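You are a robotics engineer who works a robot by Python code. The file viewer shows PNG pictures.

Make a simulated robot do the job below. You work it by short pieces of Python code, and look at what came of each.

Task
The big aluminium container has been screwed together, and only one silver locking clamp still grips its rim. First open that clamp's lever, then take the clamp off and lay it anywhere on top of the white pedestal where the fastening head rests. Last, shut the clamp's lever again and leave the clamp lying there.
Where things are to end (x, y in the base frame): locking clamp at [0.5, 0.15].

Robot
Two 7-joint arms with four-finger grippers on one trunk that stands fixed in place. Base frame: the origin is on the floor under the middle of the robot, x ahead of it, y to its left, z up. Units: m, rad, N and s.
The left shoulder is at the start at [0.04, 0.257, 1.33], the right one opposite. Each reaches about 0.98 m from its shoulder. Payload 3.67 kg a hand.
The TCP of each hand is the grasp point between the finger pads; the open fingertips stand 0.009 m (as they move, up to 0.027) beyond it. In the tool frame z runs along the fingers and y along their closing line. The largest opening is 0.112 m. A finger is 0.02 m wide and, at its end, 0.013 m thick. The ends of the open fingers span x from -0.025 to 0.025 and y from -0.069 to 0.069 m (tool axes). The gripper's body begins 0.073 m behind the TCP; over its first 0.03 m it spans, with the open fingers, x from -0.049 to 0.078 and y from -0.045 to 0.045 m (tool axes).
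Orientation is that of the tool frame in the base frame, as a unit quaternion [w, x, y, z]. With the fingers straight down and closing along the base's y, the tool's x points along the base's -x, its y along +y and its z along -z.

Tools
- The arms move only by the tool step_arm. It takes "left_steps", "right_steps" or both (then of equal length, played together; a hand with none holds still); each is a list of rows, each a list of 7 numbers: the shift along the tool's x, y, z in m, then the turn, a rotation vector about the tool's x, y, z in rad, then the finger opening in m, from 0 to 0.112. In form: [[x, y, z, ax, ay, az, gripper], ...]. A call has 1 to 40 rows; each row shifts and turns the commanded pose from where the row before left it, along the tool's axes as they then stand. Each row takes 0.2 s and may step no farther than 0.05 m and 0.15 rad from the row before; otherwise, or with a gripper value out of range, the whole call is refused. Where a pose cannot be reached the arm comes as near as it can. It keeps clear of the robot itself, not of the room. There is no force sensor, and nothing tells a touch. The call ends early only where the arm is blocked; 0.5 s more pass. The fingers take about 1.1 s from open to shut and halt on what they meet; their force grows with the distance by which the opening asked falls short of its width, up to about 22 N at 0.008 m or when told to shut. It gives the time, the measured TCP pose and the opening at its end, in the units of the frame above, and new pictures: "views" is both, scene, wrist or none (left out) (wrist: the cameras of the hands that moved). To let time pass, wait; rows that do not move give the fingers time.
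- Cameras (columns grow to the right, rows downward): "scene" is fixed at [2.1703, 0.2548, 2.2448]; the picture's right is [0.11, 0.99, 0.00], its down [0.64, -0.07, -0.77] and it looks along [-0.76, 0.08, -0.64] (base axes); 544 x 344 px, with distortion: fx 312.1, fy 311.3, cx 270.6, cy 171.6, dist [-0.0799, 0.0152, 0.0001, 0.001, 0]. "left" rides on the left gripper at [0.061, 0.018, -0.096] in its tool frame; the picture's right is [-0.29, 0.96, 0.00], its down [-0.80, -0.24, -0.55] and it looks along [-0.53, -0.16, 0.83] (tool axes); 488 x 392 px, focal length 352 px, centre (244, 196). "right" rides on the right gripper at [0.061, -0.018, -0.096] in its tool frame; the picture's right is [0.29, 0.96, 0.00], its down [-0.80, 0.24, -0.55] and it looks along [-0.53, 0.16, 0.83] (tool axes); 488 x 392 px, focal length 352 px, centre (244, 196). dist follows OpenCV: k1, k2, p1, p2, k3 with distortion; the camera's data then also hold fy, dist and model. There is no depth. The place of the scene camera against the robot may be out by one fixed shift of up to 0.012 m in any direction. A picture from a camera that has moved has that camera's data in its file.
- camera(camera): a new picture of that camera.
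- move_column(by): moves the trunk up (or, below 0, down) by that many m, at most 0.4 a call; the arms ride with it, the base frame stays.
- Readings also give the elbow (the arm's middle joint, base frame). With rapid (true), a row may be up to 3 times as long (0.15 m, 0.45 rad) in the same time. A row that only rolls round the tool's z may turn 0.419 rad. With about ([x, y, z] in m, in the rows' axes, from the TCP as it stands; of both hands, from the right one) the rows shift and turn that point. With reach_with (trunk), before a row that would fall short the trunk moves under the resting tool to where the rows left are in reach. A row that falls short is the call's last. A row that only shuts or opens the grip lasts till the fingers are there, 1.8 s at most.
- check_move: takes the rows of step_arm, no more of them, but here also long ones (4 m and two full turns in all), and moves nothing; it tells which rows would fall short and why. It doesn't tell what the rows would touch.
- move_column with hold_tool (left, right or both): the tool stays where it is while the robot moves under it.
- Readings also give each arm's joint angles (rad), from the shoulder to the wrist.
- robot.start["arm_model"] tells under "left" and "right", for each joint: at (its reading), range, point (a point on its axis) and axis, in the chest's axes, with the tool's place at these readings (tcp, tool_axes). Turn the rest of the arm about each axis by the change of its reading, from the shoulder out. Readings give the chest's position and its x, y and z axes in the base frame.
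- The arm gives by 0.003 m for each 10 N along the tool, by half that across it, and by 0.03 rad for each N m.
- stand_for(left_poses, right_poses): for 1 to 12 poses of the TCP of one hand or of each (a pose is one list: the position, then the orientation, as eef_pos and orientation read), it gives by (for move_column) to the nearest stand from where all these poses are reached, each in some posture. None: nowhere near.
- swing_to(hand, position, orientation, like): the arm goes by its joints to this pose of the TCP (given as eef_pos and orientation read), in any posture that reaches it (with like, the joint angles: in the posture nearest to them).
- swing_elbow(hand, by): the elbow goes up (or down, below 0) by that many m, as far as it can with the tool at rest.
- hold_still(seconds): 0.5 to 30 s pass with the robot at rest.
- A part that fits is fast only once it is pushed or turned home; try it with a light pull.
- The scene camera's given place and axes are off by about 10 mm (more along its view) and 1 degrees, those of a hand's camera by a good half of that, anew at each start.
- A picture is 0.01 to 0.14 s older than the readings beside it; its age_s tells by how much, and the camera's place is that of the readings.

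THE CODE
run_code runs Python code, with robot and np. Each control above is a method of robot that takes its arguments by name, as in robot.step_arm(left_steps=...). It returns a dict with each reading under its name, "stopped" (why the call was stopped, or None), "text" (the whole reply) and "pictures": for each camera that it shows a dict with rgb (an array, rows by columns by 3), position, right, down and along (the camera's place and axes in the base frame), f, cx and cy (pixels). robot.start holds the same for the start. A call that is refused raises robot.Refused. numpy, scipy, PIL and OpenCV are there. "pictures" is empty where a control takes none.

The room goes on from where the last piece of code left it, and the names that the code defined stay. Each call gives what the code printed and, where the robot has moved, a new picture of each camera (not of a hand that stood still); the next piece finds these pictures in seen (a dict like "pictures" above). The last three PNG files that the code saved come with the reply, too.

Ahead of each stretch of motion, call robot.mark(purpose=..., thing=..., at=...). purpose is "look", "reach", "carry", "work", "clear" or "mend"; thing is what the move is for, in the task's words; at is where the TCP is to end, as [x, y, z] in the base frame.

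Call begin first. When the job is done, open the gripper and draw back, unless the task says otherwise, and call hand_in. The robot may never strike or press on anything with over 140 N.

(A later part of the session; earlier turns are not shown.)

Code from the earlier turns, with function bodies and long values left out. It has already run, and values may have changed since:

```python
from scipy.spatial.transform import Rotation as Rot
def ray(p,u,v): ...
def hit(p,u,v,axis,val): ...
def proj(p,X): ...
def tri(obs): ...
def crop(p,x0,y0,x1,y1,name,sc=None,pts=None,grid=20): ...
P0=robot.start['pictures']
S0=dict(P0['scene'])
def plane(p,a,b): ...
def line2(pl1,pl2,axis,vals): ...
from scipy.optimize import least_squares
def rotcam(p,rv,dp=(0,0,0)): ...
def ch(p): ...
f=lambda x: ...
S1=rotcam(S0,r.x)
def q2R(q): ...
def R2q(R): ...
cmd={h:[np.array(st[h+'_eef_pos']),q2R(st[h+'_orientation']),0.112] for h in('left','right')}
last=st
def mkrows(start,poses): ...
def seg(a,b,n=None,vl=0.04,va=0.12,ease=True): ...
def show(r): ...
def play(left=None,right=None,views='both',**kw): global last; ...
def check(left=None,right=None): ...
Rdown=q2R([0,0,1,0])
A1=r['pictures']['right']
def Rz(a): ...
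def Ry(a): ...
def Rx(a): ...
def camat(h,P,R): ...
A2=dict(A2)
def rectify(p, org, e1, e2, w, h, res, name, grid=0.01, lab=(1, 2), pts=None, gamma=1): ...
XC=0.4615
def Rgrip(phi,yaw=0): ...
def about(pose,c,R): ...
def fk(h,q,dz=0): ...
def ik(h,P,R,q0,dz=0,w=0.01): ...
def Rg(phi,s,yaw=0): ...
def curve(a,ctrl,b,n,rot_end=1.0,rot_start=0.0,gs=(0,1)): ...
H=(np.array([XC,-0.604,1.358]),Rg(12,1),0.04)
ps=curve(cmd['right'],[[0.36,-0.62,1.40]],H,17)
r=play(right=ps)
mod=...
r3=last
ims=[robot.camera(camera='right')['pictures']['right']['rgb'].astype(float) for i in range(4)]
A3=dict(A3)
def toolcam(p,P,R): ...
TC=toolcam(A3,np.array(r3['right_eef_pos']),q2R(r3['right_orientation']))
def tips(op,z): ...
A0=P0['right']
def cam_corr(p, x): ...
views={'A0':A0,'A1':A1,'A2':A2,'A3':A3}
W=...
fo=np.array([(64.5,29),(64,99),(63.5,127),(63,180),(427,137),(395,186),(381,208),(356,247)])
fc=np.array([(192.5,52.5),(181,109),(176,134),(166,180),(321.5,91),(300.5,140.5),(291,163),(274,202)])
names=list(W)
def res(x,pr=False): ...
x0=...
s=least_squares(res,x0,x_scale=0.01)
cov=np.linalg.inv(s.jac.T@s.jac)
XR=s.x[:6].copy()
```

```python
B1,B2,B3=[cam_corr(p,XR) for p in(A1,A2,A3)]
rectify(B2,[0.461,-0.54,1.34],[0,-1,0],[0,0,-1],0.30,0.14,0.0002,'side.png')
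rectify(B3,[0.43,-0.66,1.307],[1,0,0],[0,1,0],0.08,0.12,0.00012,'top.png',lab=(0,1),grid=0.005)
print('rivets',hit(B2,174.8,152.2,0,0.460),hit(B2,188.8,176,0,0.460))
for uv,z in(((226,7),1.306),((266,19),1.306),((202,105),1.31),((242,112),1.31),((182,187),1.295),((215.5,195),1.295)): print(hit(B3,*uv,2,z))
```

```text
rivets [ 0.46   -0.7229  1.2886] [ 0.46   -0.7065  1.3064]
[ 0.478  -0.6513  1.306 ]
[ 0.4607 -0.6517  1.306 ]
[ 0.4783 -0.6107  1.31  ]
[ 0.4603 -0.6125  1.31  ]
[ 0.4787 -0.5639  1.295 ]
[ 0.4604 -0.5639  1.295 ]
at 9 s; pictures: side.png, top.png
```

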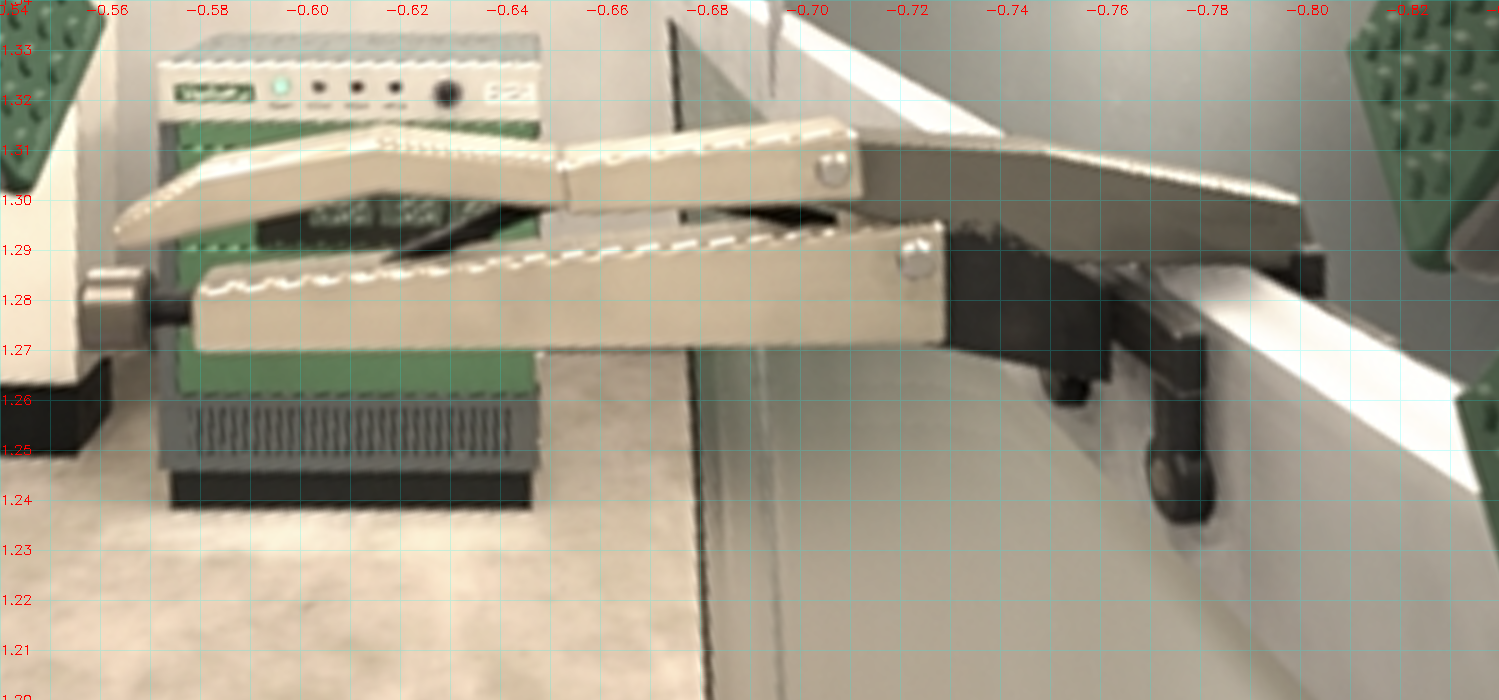

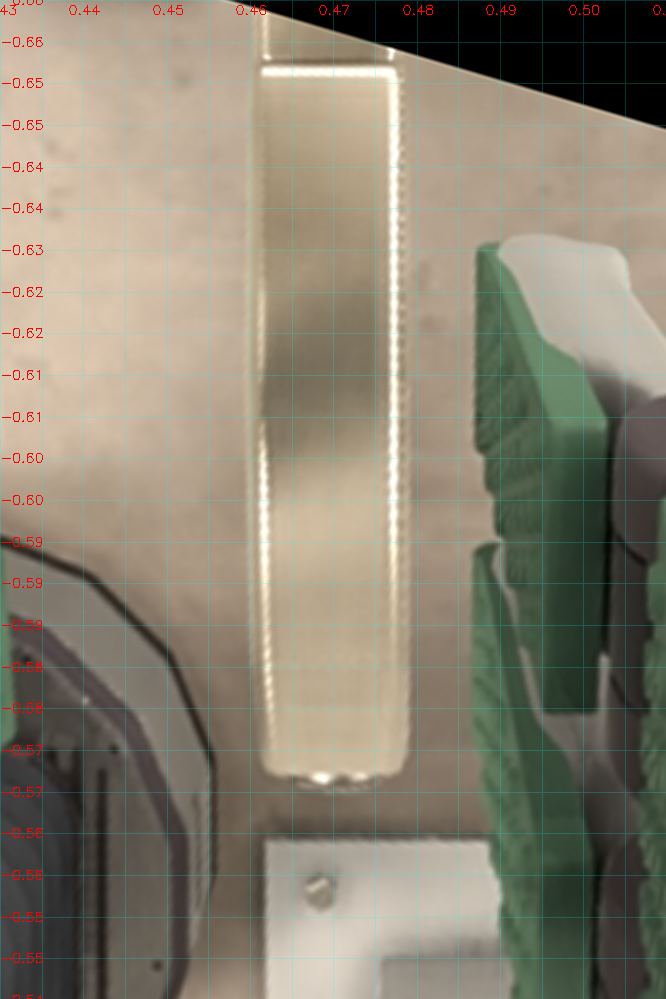

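```python
def rebase(h):
    cmd[h][0]=np.array(last[h+'_eef_pos']);cmd[h][1]=q2R(last[h+'_orientation'])
rebase('right')
XC=0.4695;PIV=np.array([XC,-0.7065,1.3064])
G=(np.array([XC,-0.611,1.3188]),Rg(9,1),0.036)
ps=curve(cmd['right'],[[XC,-0.606,1.345]],G,5)
ps+=[(G[0],G[1],0.0)]
robot.mark(purpose='reach',thing="locking clamp's lever",at=G[0].tolist())
r=play(right=ps)
A4=r['pictures']['right'];SA4=r['pictures']['scene']
B4=cam_corr(A4,XR)
mod=[[XC+dx,y,z] for dx in(-0.009,0.009) for y,z in((-0.563,1.2945),(-0.58,1.304),(-0.615,1.312),(-0.652,1.307),(-0.58,1.282))]+[[XC,-0.556,1.277]]
crop(B4,0,0,488,392,'r.png',3,pts=proj(B4,mod))
```

```text
left [ 0.3526 -0.0059  1.5072] [-0.001  0.     1.     0.001] open 0.112 err [ 0.     -0.0021 -0.0007] [0. 0. 0.]
   j [2.215, 0.351, -1.248, 1.614, -0.874, 2.009, -1.613] elbow [0.3052, 0.3492, 1.5454]
right [ 0.4673 -0.6116  1.3168] [-0.058 -0.705  0.705 -0.055] open 0.0192 err [-0.0022 -0.0006 -0.002 ] [-0.004  0.003 -0.   ]
   j [1.96, -0.265, 1.492, 1.602, 1.155, 1.576, 0.187] elbow [0.3628, -0.1935, 1.4624]
t 11.1 stopped None chest [0.0048, -0.0012, 1.3296]
at 11 s; pictures: scene, right, r.png
```

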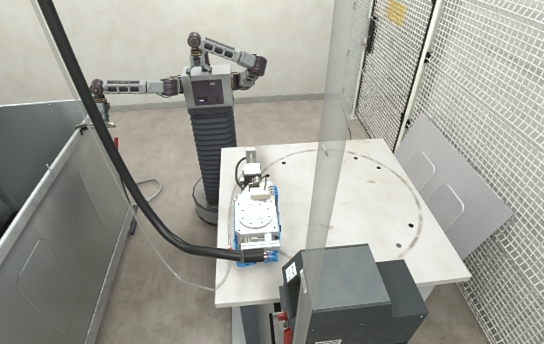

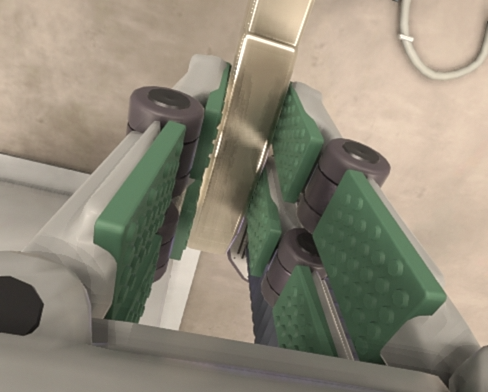

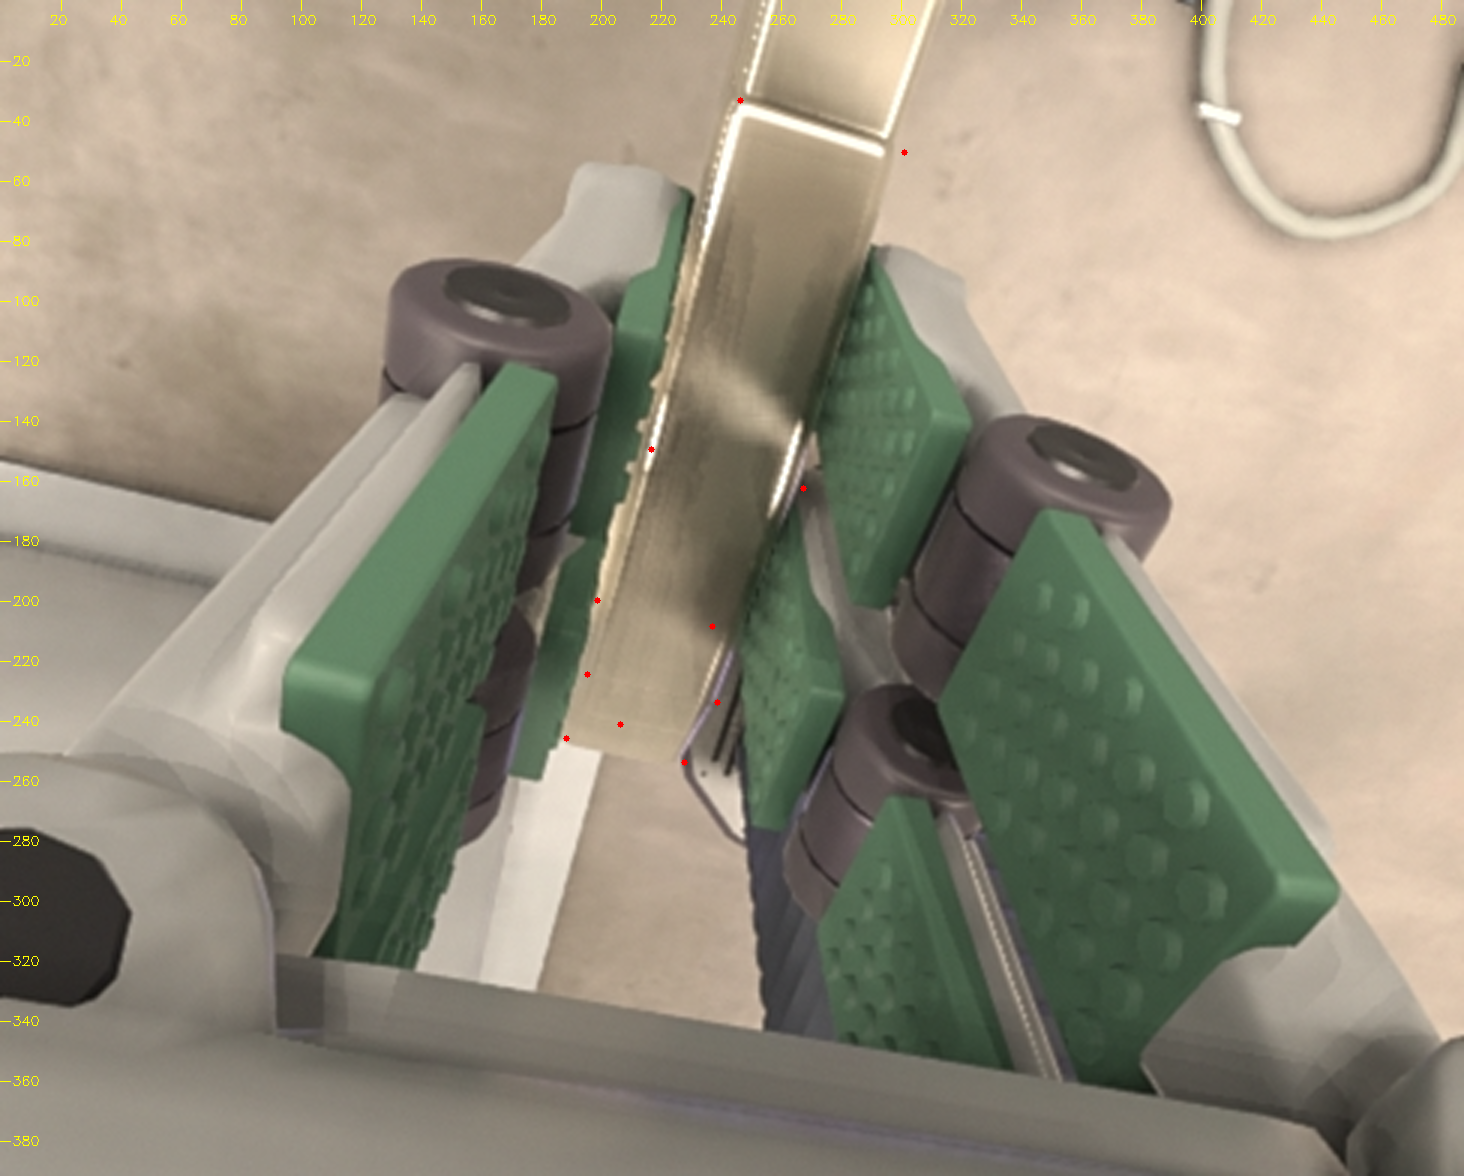

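```python
G0=tuple(cmd['right'])
ps=[about(G0,PIV,Rx(t)) for t in(2,5,9,13,17,20)]
robot.mark(purpose='work',thing="locking clamp's lever",at=ps[-1][0].tolist())
r=play(right=ps)
A5=r['pictures']['right'];SA5=r['pictures']['scene']
B5=cam_corr(A5,XR)
crop(B5,0,0,488,392,'r.png',3,pts=proj(B5,[PIV+Rx(20).apply(np.array(m)-PIV) for m in mod[:4]+mod[5:9]]+[mod[4],mod[9],mod[10]]))
def scene_avg(n=6):
    q=dict(S1);q['rgb']=np.mean([robot.camera(camera='scene')['pictures']['scene']['rgb'].astype(float) for i in range(n)],0).astype(np.uint8);return q
SA5=scene_avg()
crop(np.hstack([S0['rgb'][85:145,65:125],SA5['rgb'][85:145,65:125]]),0,0,120,60,'s.png',12,grid=0)
```

```text
left [ 0.3525 -0.0056  1.5071] [-0.001  0.     1.     0.001] open 0.112 err [-0.0001 -0.0018 -0.0008] [0. 0. 0.]
   j [2.213, 0.356, -1.248, 1.623, -0.874, 2.007, -1.611] elbow [0.3092, 0.3491, 1.5449]
right [ 0.4696 -0.624   1.3501] [-0.068  0.704 -0.703 -0.066] open 0.0 err [ 0.0001 -0.003  -0.0006] [ 0.003  0.002 -0.002]
   j [2.119, -0.009, 1.607, 1.319, 1.084, 1.854, 0.248] elbow [0.3398, -0.2851, 1.516]
t 13.5 stopped None chest [0.0054, -0.0018, 1.3304]
at 14 s; pictures: scene, right, r.png, s.png
```

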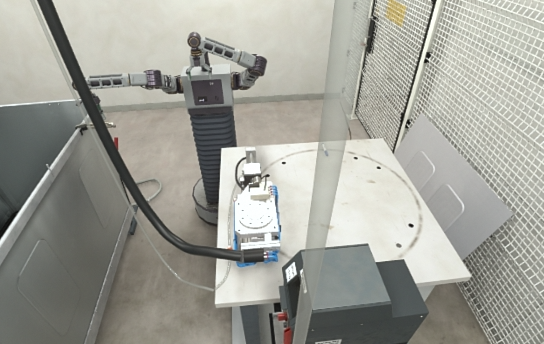

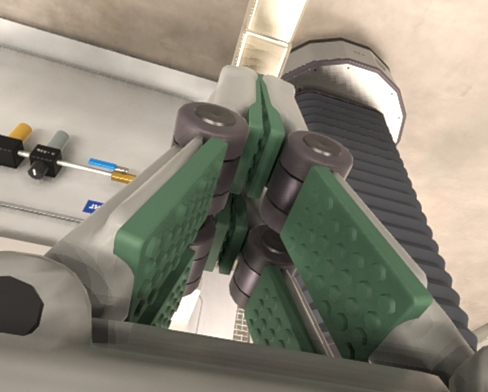

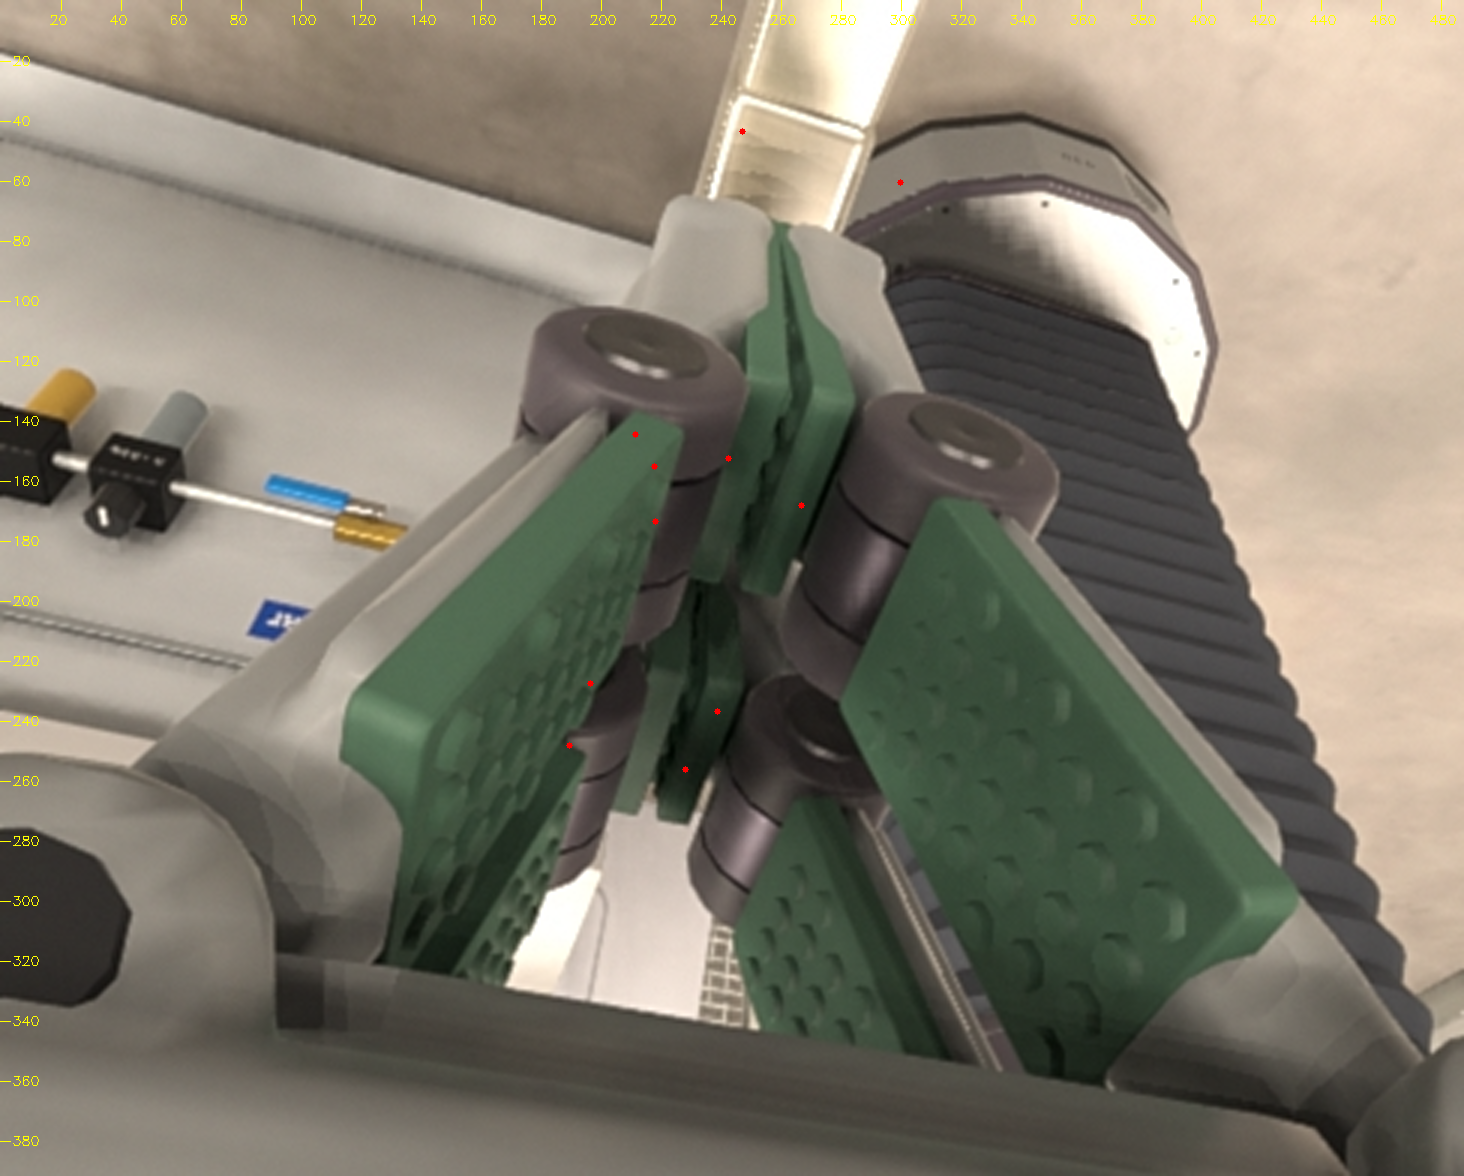

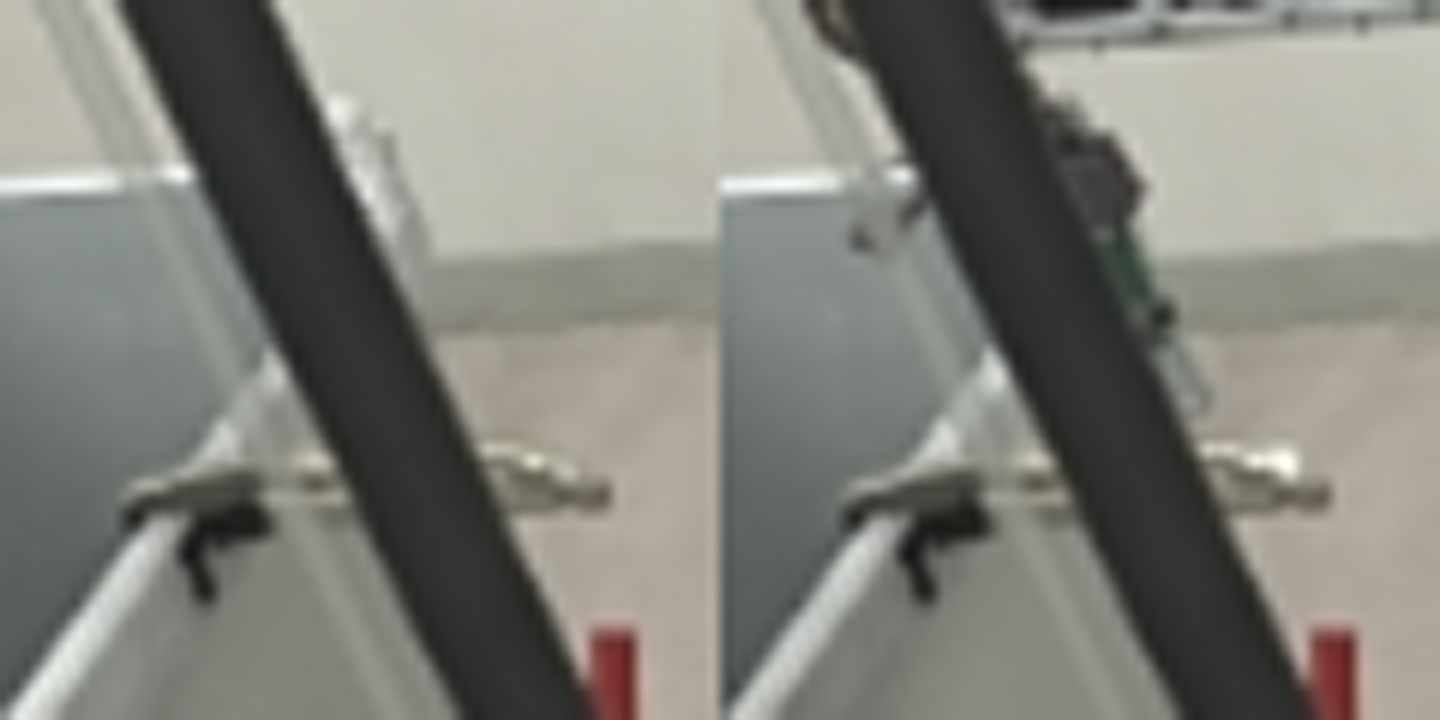

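```python
crop(B5,220,0,320,90,'r.png',10,grid=10)
crop(B4,220,0,320,90,'r4.png',10,grid=10)
crop(np.hstack([S0['rgb'][112:134,96:122],SA5['rgb'][112:134,96:122]]),0,0,52,22,'s.png',26,grid=0)
def ang(p):return np.degrees(np.arctan2(p[2]-PIV[2],p[1]-PIV[1])),np.hypot(p[2]-PIV[2],p[1]-PIV[1])
for B,uvs in((B3,((226,7),(266,19))),(B4,((243.5,34),(297,50))),(B5,((244,30),(290,43)))):
    for uv,x in zip(uvs,(0.4785,0.4605)):
        o,d=ray(B,*uv)
        # point on ray at lever radius
        ts=np.linspace(0.08,0.2,1200);X=o+ts[:,None]*d;rr=np.hypot(X[:,1]-PIV[1],X[:,2]-PIV[2]);i=np.argmin(abs(rr-0.055))
        print(X[i],ang(X[i]))
    o1,d1=ray(B,*uvs[0]);o2,d2=ray(B,*uvs[1]);t=0.0175/np.linalg.norm(d1-d2);print(' by width',o1+t*(d1+d2)/2)
```

```text
[ 0.478  -0.6517  1.3014] (np.float64(-5.171697003731799), np.float64(0.05502766940333389))
[ 0.4609 -0.6515  1.3081] (np.float64(1.7361367427249401), np.float64(0.05500260081281231))
 by width [ 0.4693 -0.6517  1.3038]
[ 0.4792 -0.6514  1.3066] (np.float64(0.21464248268914055), np.float64(0.05505587273916567))
[ 0.4626 -0.6517  1.3113] (np.float64(5.079210873272821), np.float64(0.05499907396608524))
 by width [ 0.4705 -0.6516  1.3062]
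[ 0.4815 -0.6652  1.3427] (np.float64(41.31408354364318), np.float64(0.05498932204105299))
[ 0.4689 -0.666   1.3436] (np.float64(42.558269855703124), np.float64(0.05499987226672116))
 by width [ 0.4708 -0.6526  1.3064]
at 14 s; pictures: r.png, r4.png, s.png
```

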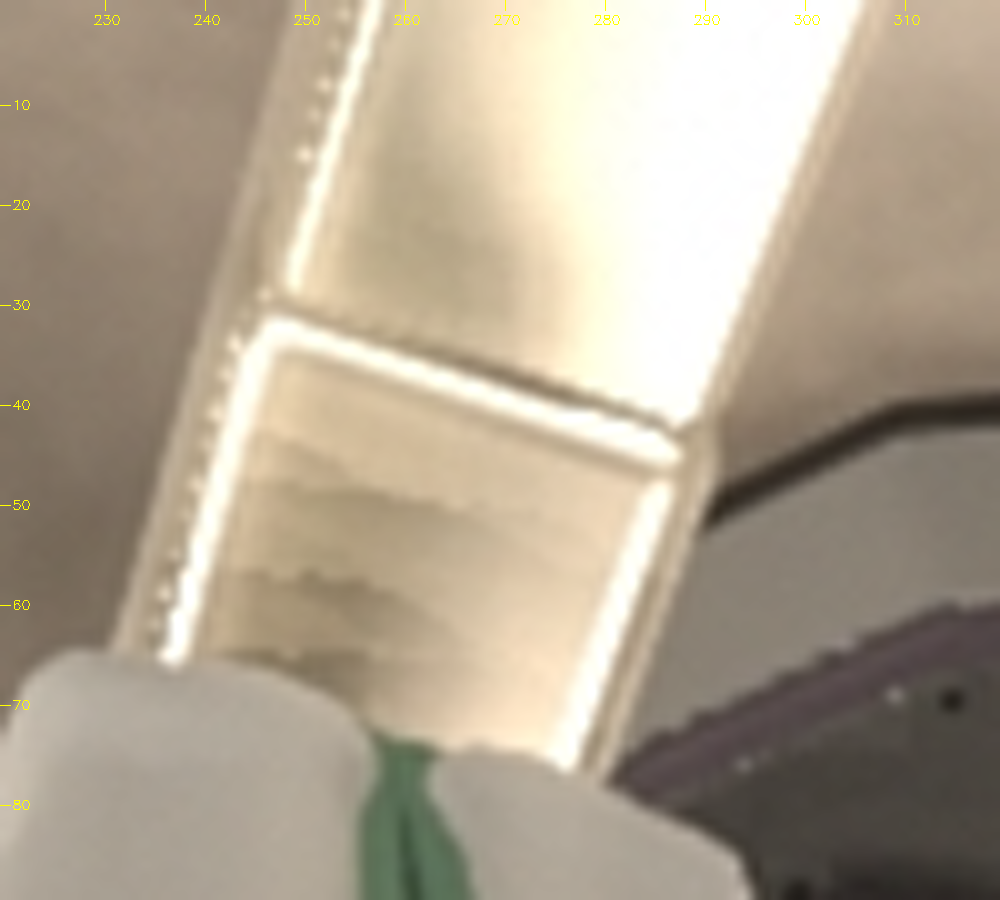

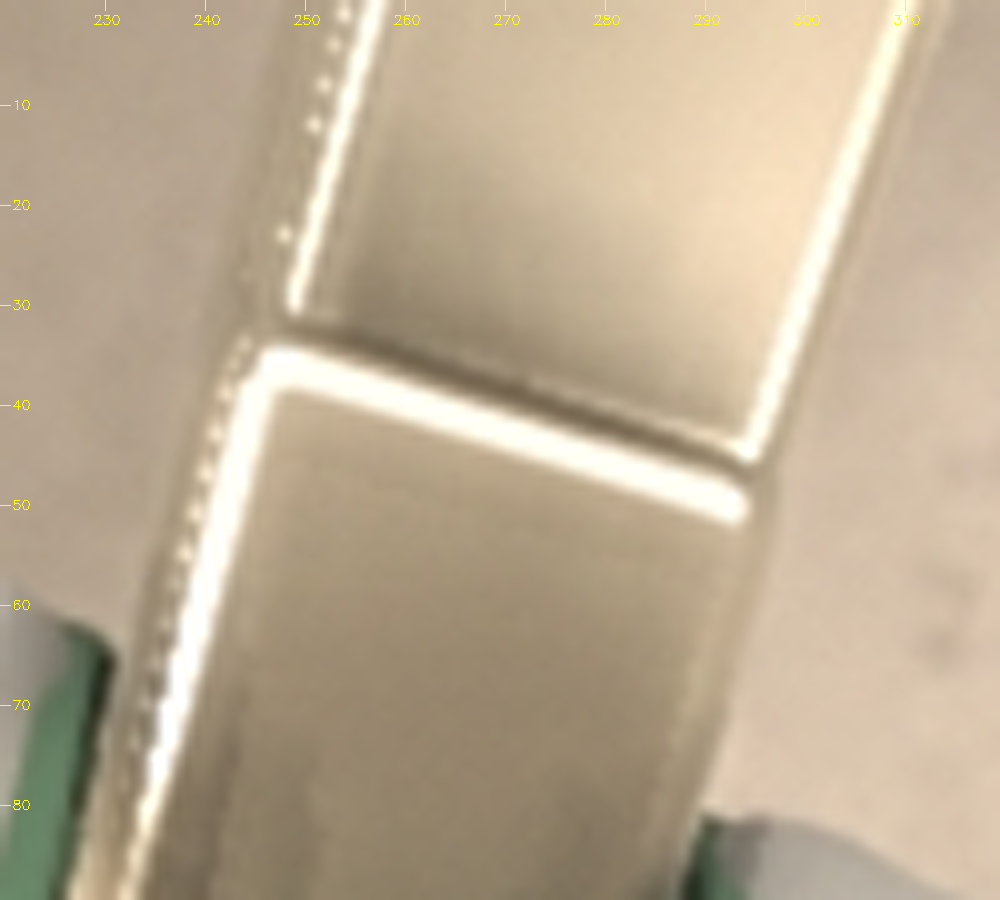

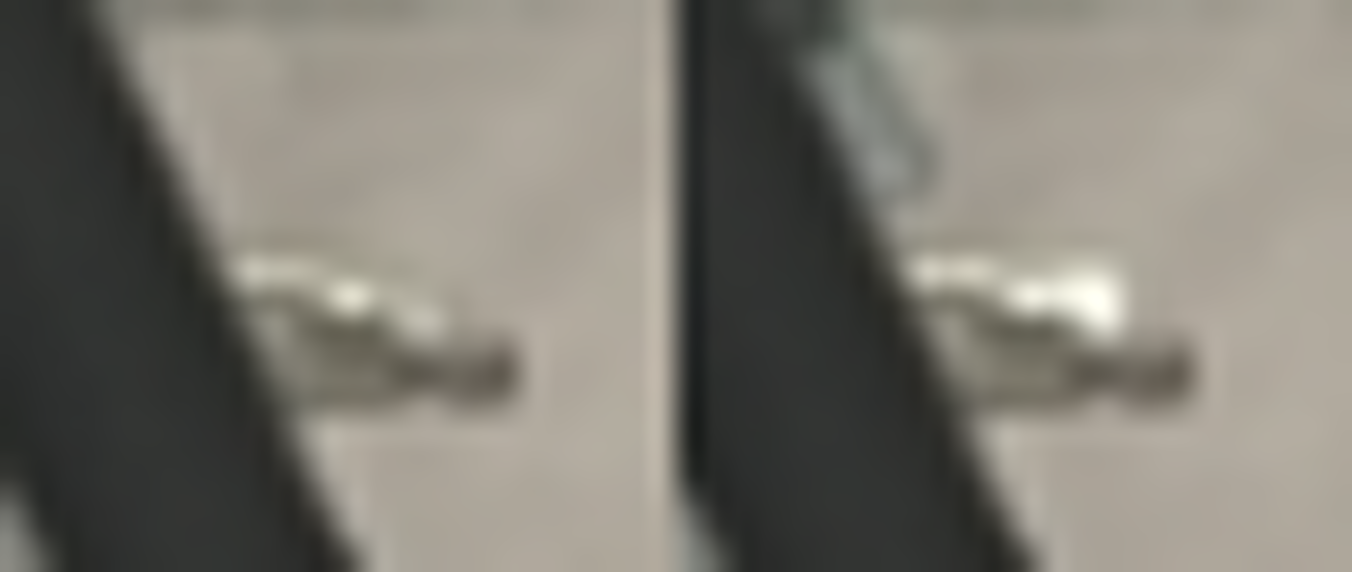

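```python
TCc=cam_corr(TC,XR)
def withimg(c,p): q=dict(c);q['rgb']=p['rgb'];return q
rectify(withimg(TCc,A3),[0.025,-0.05,0.04],[0,1,0],[0,0,-1],0.10,0.07,0.00008,'f3.png',grid=0.005)
rectify(withimg(TCc,A5),[0.025,-0.05,0.04],[0,1,0],[0,0,-1],0.10,0.07,0.00008,'f5.png',grid=0.005)
rectify(B2,[0.461,-0.55,1.32],[0,-1,0],[0,0,-1],0.12,0.06,0.00008,'side.png',grid=0.005)
```

```text
at 14 s; pictures: f3.png, f5.png, side.png
```

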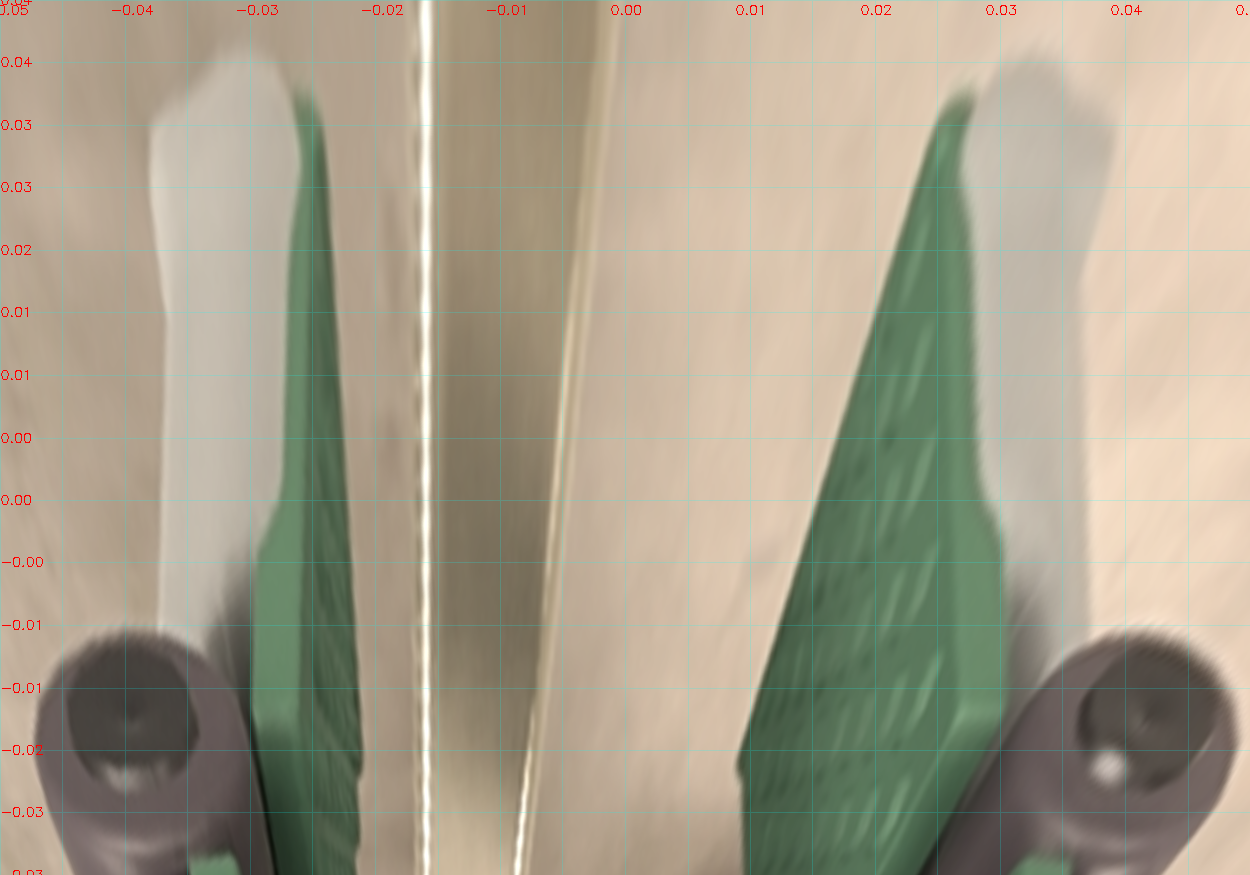

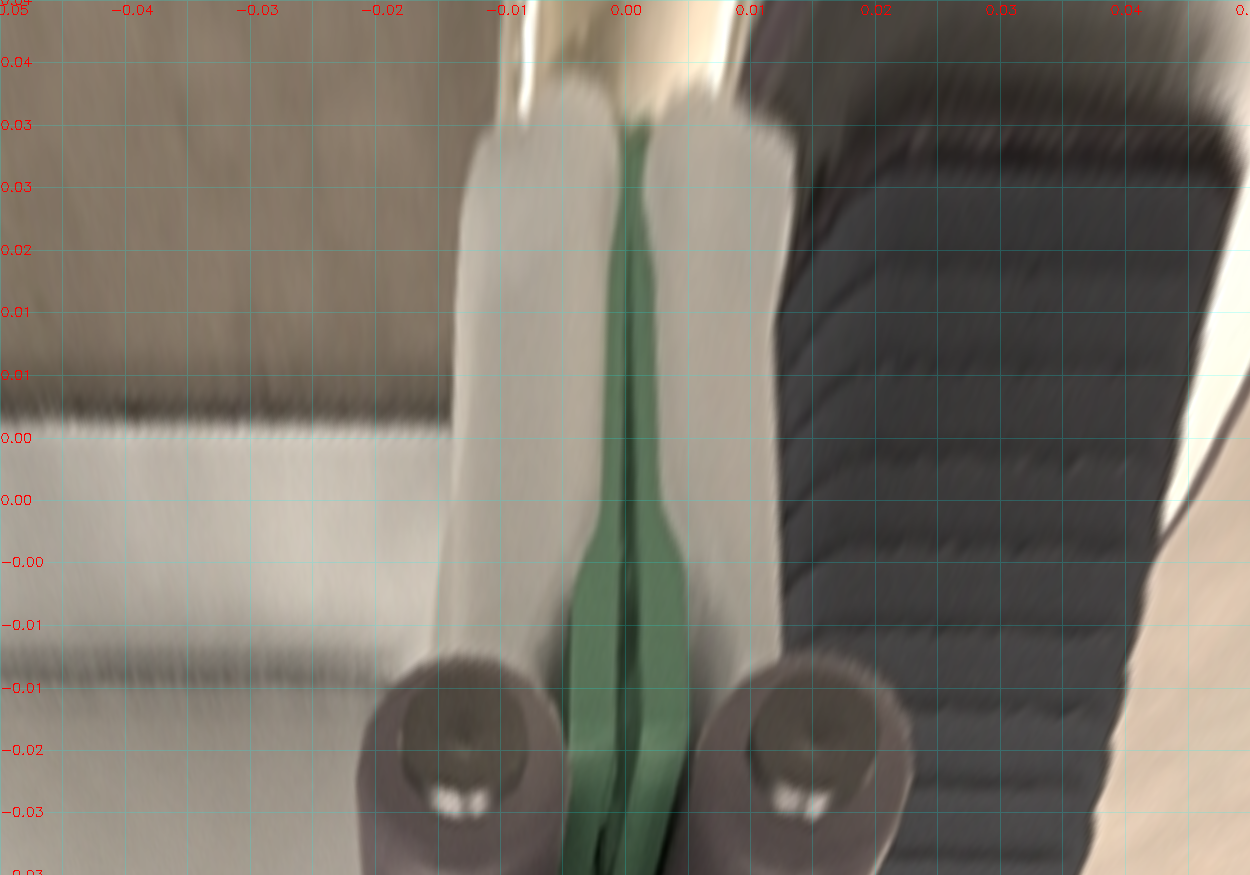

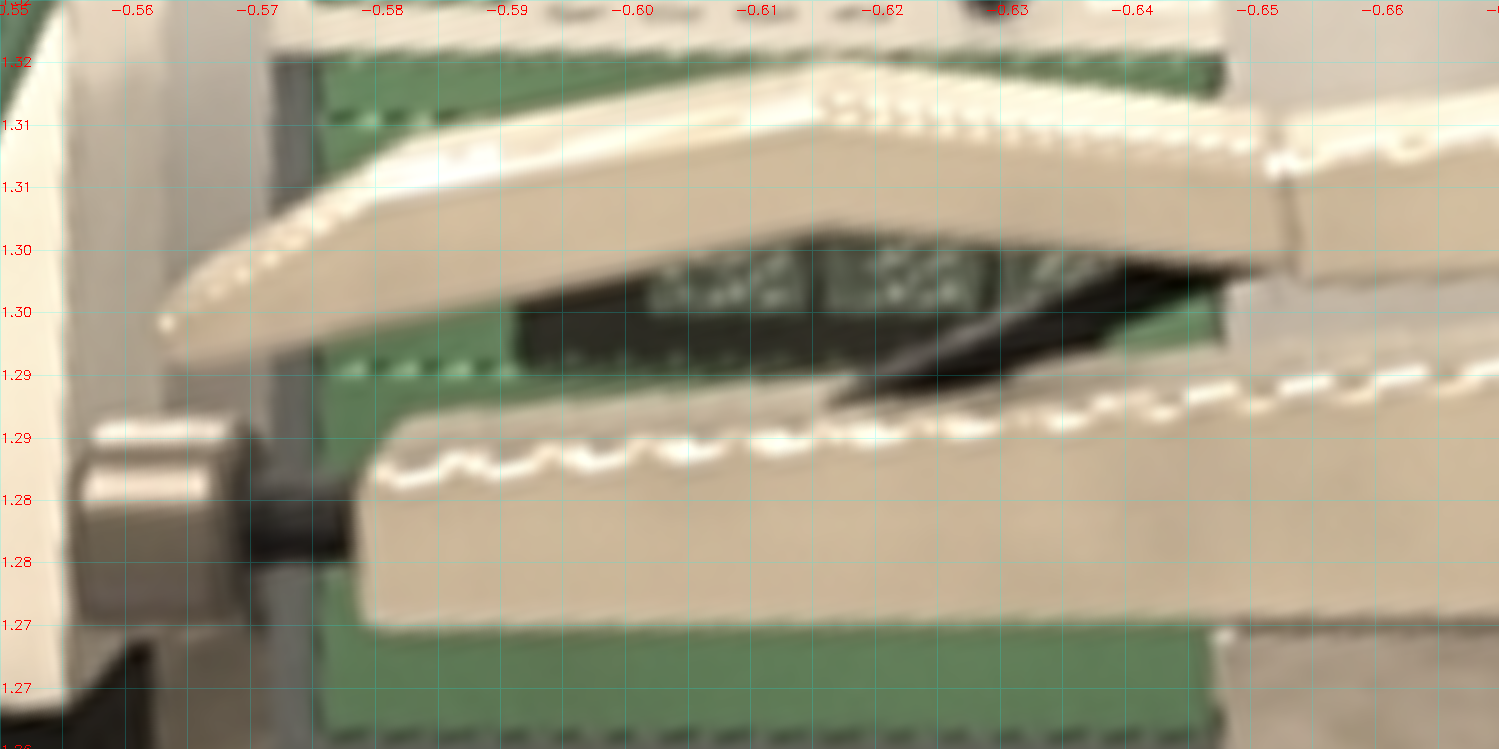

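```python
rectify(withimg(TCc,A4),[0.0258,-0.05,0.04],[0,1,0],[0,0,-1],0.10,0.07,0.00008,'f4.png',grid=0.005)
rectify(withimg(TCc,A2),[0.0258,-0.08,0.03],[0,1,0],[0,0,-1],0.16,0.07,0.00011,'f2.png',grid=0.005)
rectify(withimg(TCc,A2),[-0.0058,-0.08,0.03],[0,1,0],[0,0,-1],0.16,0.07,0.00011,'f2b.png',grid=0.005)
```

```text
at 14 s; pictures: f4.png, f2.png, f2b.png
```

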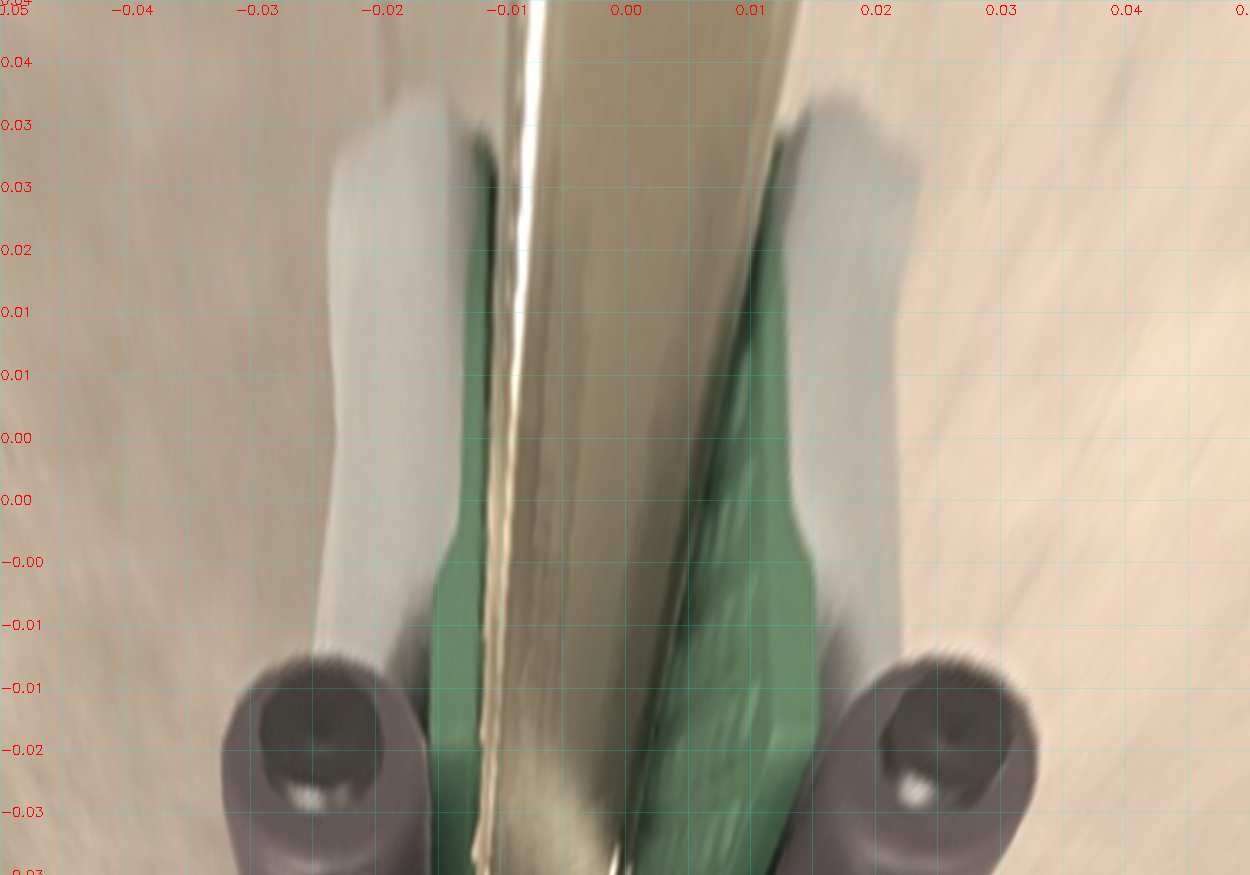

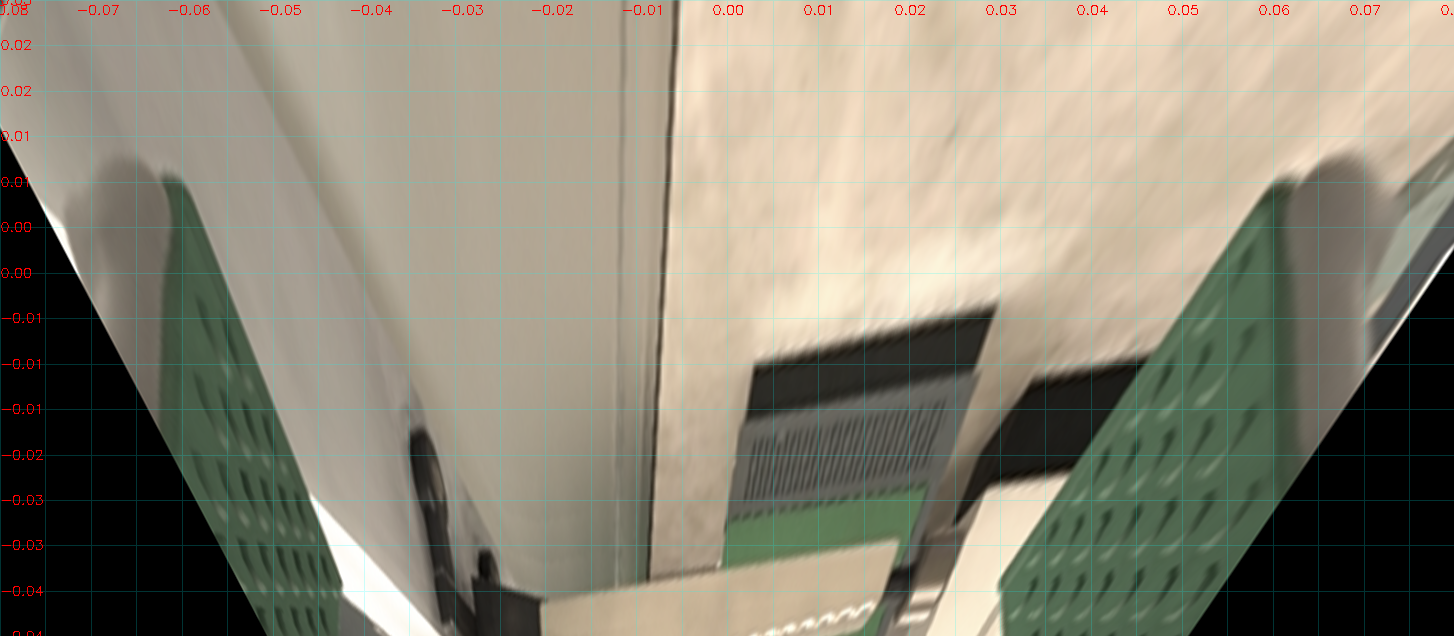

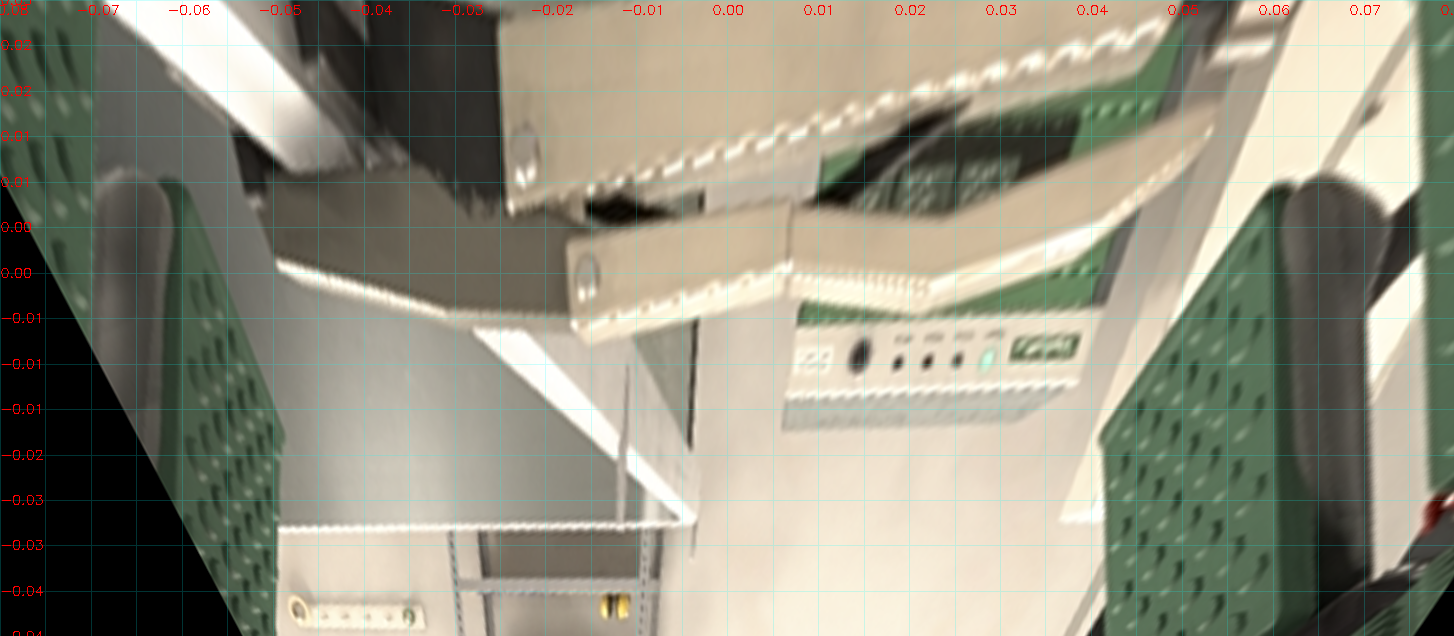

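```python
views.update(A4=A4,A5=A5)
W.update({'kink':{'A1':(102,205.5),'A2':(252.5,190),'A3':(265.5,17.5),'A4':(296.5,48.5),'A5':(290.5,43.5)},
 'kinkf':{'A3':(226.5,6),'A4':(244.5,33),'A5':(245,30)},
 'tail':{'A2':(361,195.5),'A3':(215,197),'A4':(226,254)},
 'tie':{'A3':(393.3,52),'A4':(406,38)}})
def BA(views,W,x_init=None,pr=True):
    names=list(W);vn=list(views)
    def res(x,pr=False):
        out=[x[:3]/0.008,x[3:6]/0.005,[(x[8]-0.009)/0.0007,(x[9]-0.025)/0.0005,(x[10]-0.056)/0.0007,x[11]/0.001]]
        c=cam_corr(TC,x)
        def tp(h,z): return [[xx,s*h,z] for s in(-1,1) for xx in(x[9]-x[11]/2,x[9]-0.02+x[11]/2,0.02-x[9]-x[11]/2,-x[9]+x[11]/2)]
        e1=proj(c,tp(x[10],x[8]))-fo;e2=proj(c,tp(x[7],x[6]))-fc
        out+=[e1.ravel()/1.5,e2.ravel()/1.5]
        if pr: print(e1.round(1).tolist(),e2.round(1).tolist())
        k=12;cams={}
        for v in vn:
            d=x[k:k+6];k+=6;out+=[d[:3]/0.002,d[3:]/0.001];cams[v]=rotcam(cam_corr(views[v],x),d[:3],d[3:])
        pts={}
        for n in names:
            X=x[k:k+3];k+=3;pts[n]=X
            es=[proj(cams[v],X)[0]-uv for v,uv in W[n].items()];out+=[e/0.8 for e in es]
            if pr: print(n,X,np.round(es,1).tolist())
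        return (cams,pts) if pr else np.concatenate(out)
    x0=np.r_[XR,0.026,0.022,0.009,0.025,0.056,0,np.zeros(6*len(vn)),np.concatenate([tri([(cam_corr(views[v],XR),*uv) for v,uv in W[n].items()])[0] for n in names])]
    s=least_squares(res,x0,x_scale=0.01);cams,pts=res(s.x,True);print(s.x[:12],np.sqrt(np.diag(np.linalg.inv(s.jac.T@s.jac)))[:12],s.cost)
    print({v:s.x[15+6*i:18+6*i] for i,v in enumerate(vn)})
    return s.x,cams,pts
xb,cams,pts=BA(views,W)
def Rdiag(p,slope=11.2): return Rx(-slope)*Ry(-(90-p))*Rz(90)*Rdown
Rd=Rdiag(35);print(Rd.as_matrix())
E=np.array([0.4605,-0.585,1.2955]);ez=Rd.apply([0,0,1]);ey=Rd.apply([0,1,0])
Gd=(E+(0.007-0.027)*ez-0.008*ey,Rd,0.034);Hd=(Gd[0]-0.03*ez,Rd,0.04);print(Gd[0],Hd[0])
ps=curve(cmd['right'],[[0.445,-0.60,1.365]],Hd,11)
check(right=ps+[Gd]+[about(Gd,PIV,Rx(t)) for t in range(5,50,5)])
```

```text
[[-0.2, -0.2], [-0.3, -0.4], [-0.0, 0.9], [0.0, -0.3], [-0.5, -0.2], [-0.6, 0.7], [-0.4, 0.2], [-0.2, -0.1]] [[0.2, -0.7], [0.1, -0.1], [0.1, -0.5], [1.1, -2.3], [0.2, 0.2], [-0.3, 1.3], [-0.2, 0.8], [-0.1, 1.6]]
bolt [0.4027 0.1039 0.0044] [[0.1, 0.3], [0.3, -0.1], [0.1, -0.5]]
pc [0.344  0.0503 0.0018] [[0.0, 0.0], [0.0, -0.0]]
bolt2 [ 1.5707  0.1042 -0.0058] [[-0.0, -0.0], [0.0, 0.0]]
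pc2 [ 1.6167  0.0601 -0.0266] [[-0.0, -0.0], [0.0, 0.0]]
pin [ 0.4695  0.1871 -0.0068] [[0.2, -0.4], [-0.8, 0.1], [-0.1, 0.7]]
knob [ 0.4676 -0.5617  1.2755] [[0.3, -0.1], [-0.2, 0.0]]
hb [ 0.4616 -0.5805  1.2691] [[0.3, -0.1], [-0.2, 0.0]]
kink [ 0.4615 -0.6509  1.3058] [[-0.4, 0.4], [0.5, -0.3], [0.3, 0.3], [0.3, -0.2], [-0.5, -0.1]]
tail [ 0.4607 -0.5639  1.2932] [[0.4, 0.2], [0.1, -0.4], [-0.1, 0.1]]
kinkf [ 0.478  -0.6505  1.3057] [[-0.4, -0.2], [-0.1, 0.1], [0.6, 0.1]]
tie [-0.2178 -0.8119 -0.0645] [[-0.1, 0.1], [0.1, -0.1]]
[-0.0131  0.0021  0.0066  0.0003  0.0058  0.0041  0.0257  0.0229  0.009
  0.025   0.0565 -0.0002] [0.004  0.0024 0.0023 0.0004 0.0006 0.0013 0.0009 0.0003 0.0007 0.0002
 0.0006 0.0003] 11.77032886689028
{'A0': array([-0.0001,  0.0001,  0.    ]), 'A1': array([0.0004, 0.0001, 0.0003]), 'A2': array([-0.    ,  0.001 , -0.0001]), 'A3': array([ 0.0006, -0.0007, -0.0004]), 'A4': array([-0.0004, -0.0004,  0.0004]), 'A5': array([-0.0005, -0.    , -0.0002])}
[[-0.     -0.5736  0.8192]
 [-0.981  -0.1591 -0.1114]
 [ 0.1942 -0.8036 -0.5627]]
[ 0.4487 -0.5815  1.3132] [ 0.4241 -0.5782  1.3301]
every row is in reach
at 14 s; pictures: scene
```

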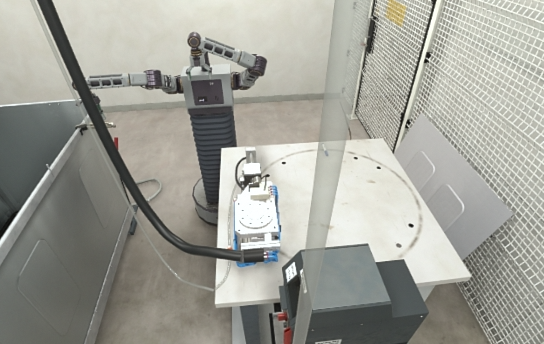

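```python
XR=xb[:6].copy();TCc=cam_corr(TC,XR)
ps=curve(cmd['right'],[[0.445,-0.60,1.365]],Hd,11,gs=(0.2,0.5))
robot.mark(purpose='mend',thing="locking clamp's lever",at=Hd[0].tolist())
r=play(right=ps)
def avg(cam,base,n=4):
    q=dict(base);q['rgb']=np.mean([robot.camera(camera=cam)['pictures'][cam]['rgb'].astype(float) for i in range(n)],0).astype(np.uint8);return q
A6=avg('right',r['pictures']['right']);r6=r
B6=cam_corr(A6,XR)
prof=[(-0.563,1.2912),(-0.6155,1.3016),(-0.653,1.298),(-0.652,1.307),(-0.6155,1.3112),(-0.58,1.304),(-0.5635,1.2945),(-0.5795,1.2822),(-0.6155,1.286),(-0.5795,1.27)]
crop(B6,0,0,488,392,'r.png',3,pts=proj(B6,[[0.461,y,z] for y,z in prof]))
```

```text
left [ 0.3531 -0.0061  1.507 ] [-0.001  0.     1.     0.001] open 0.112 err [ 0.0005 -0.0023 -0.0009] [0. 0. 0.]
   j [2.213, 0.351, -1.248, 1.613, -0.874, 2.011, -1.614] elbow [0.3067, 0.3462, 1.5415]
right [ 0.4236 -0.5805  1.3299] [-0.26   0.657 -0.593  0.386] open 0.0397 err [-0.0005 -0.0023 -0.0002] [-0.006  0.004 -0.003]
   j [2.646, -0.269, 1.89, 2.269, 1.731, 1.176, -0.609] elbow [0.2134, -0.194, 1.6307]
t 17.5 stopped None chest [0.0044, -0.0022, 1.3289]
at 18 s; pictures: scene, right, r.png
```

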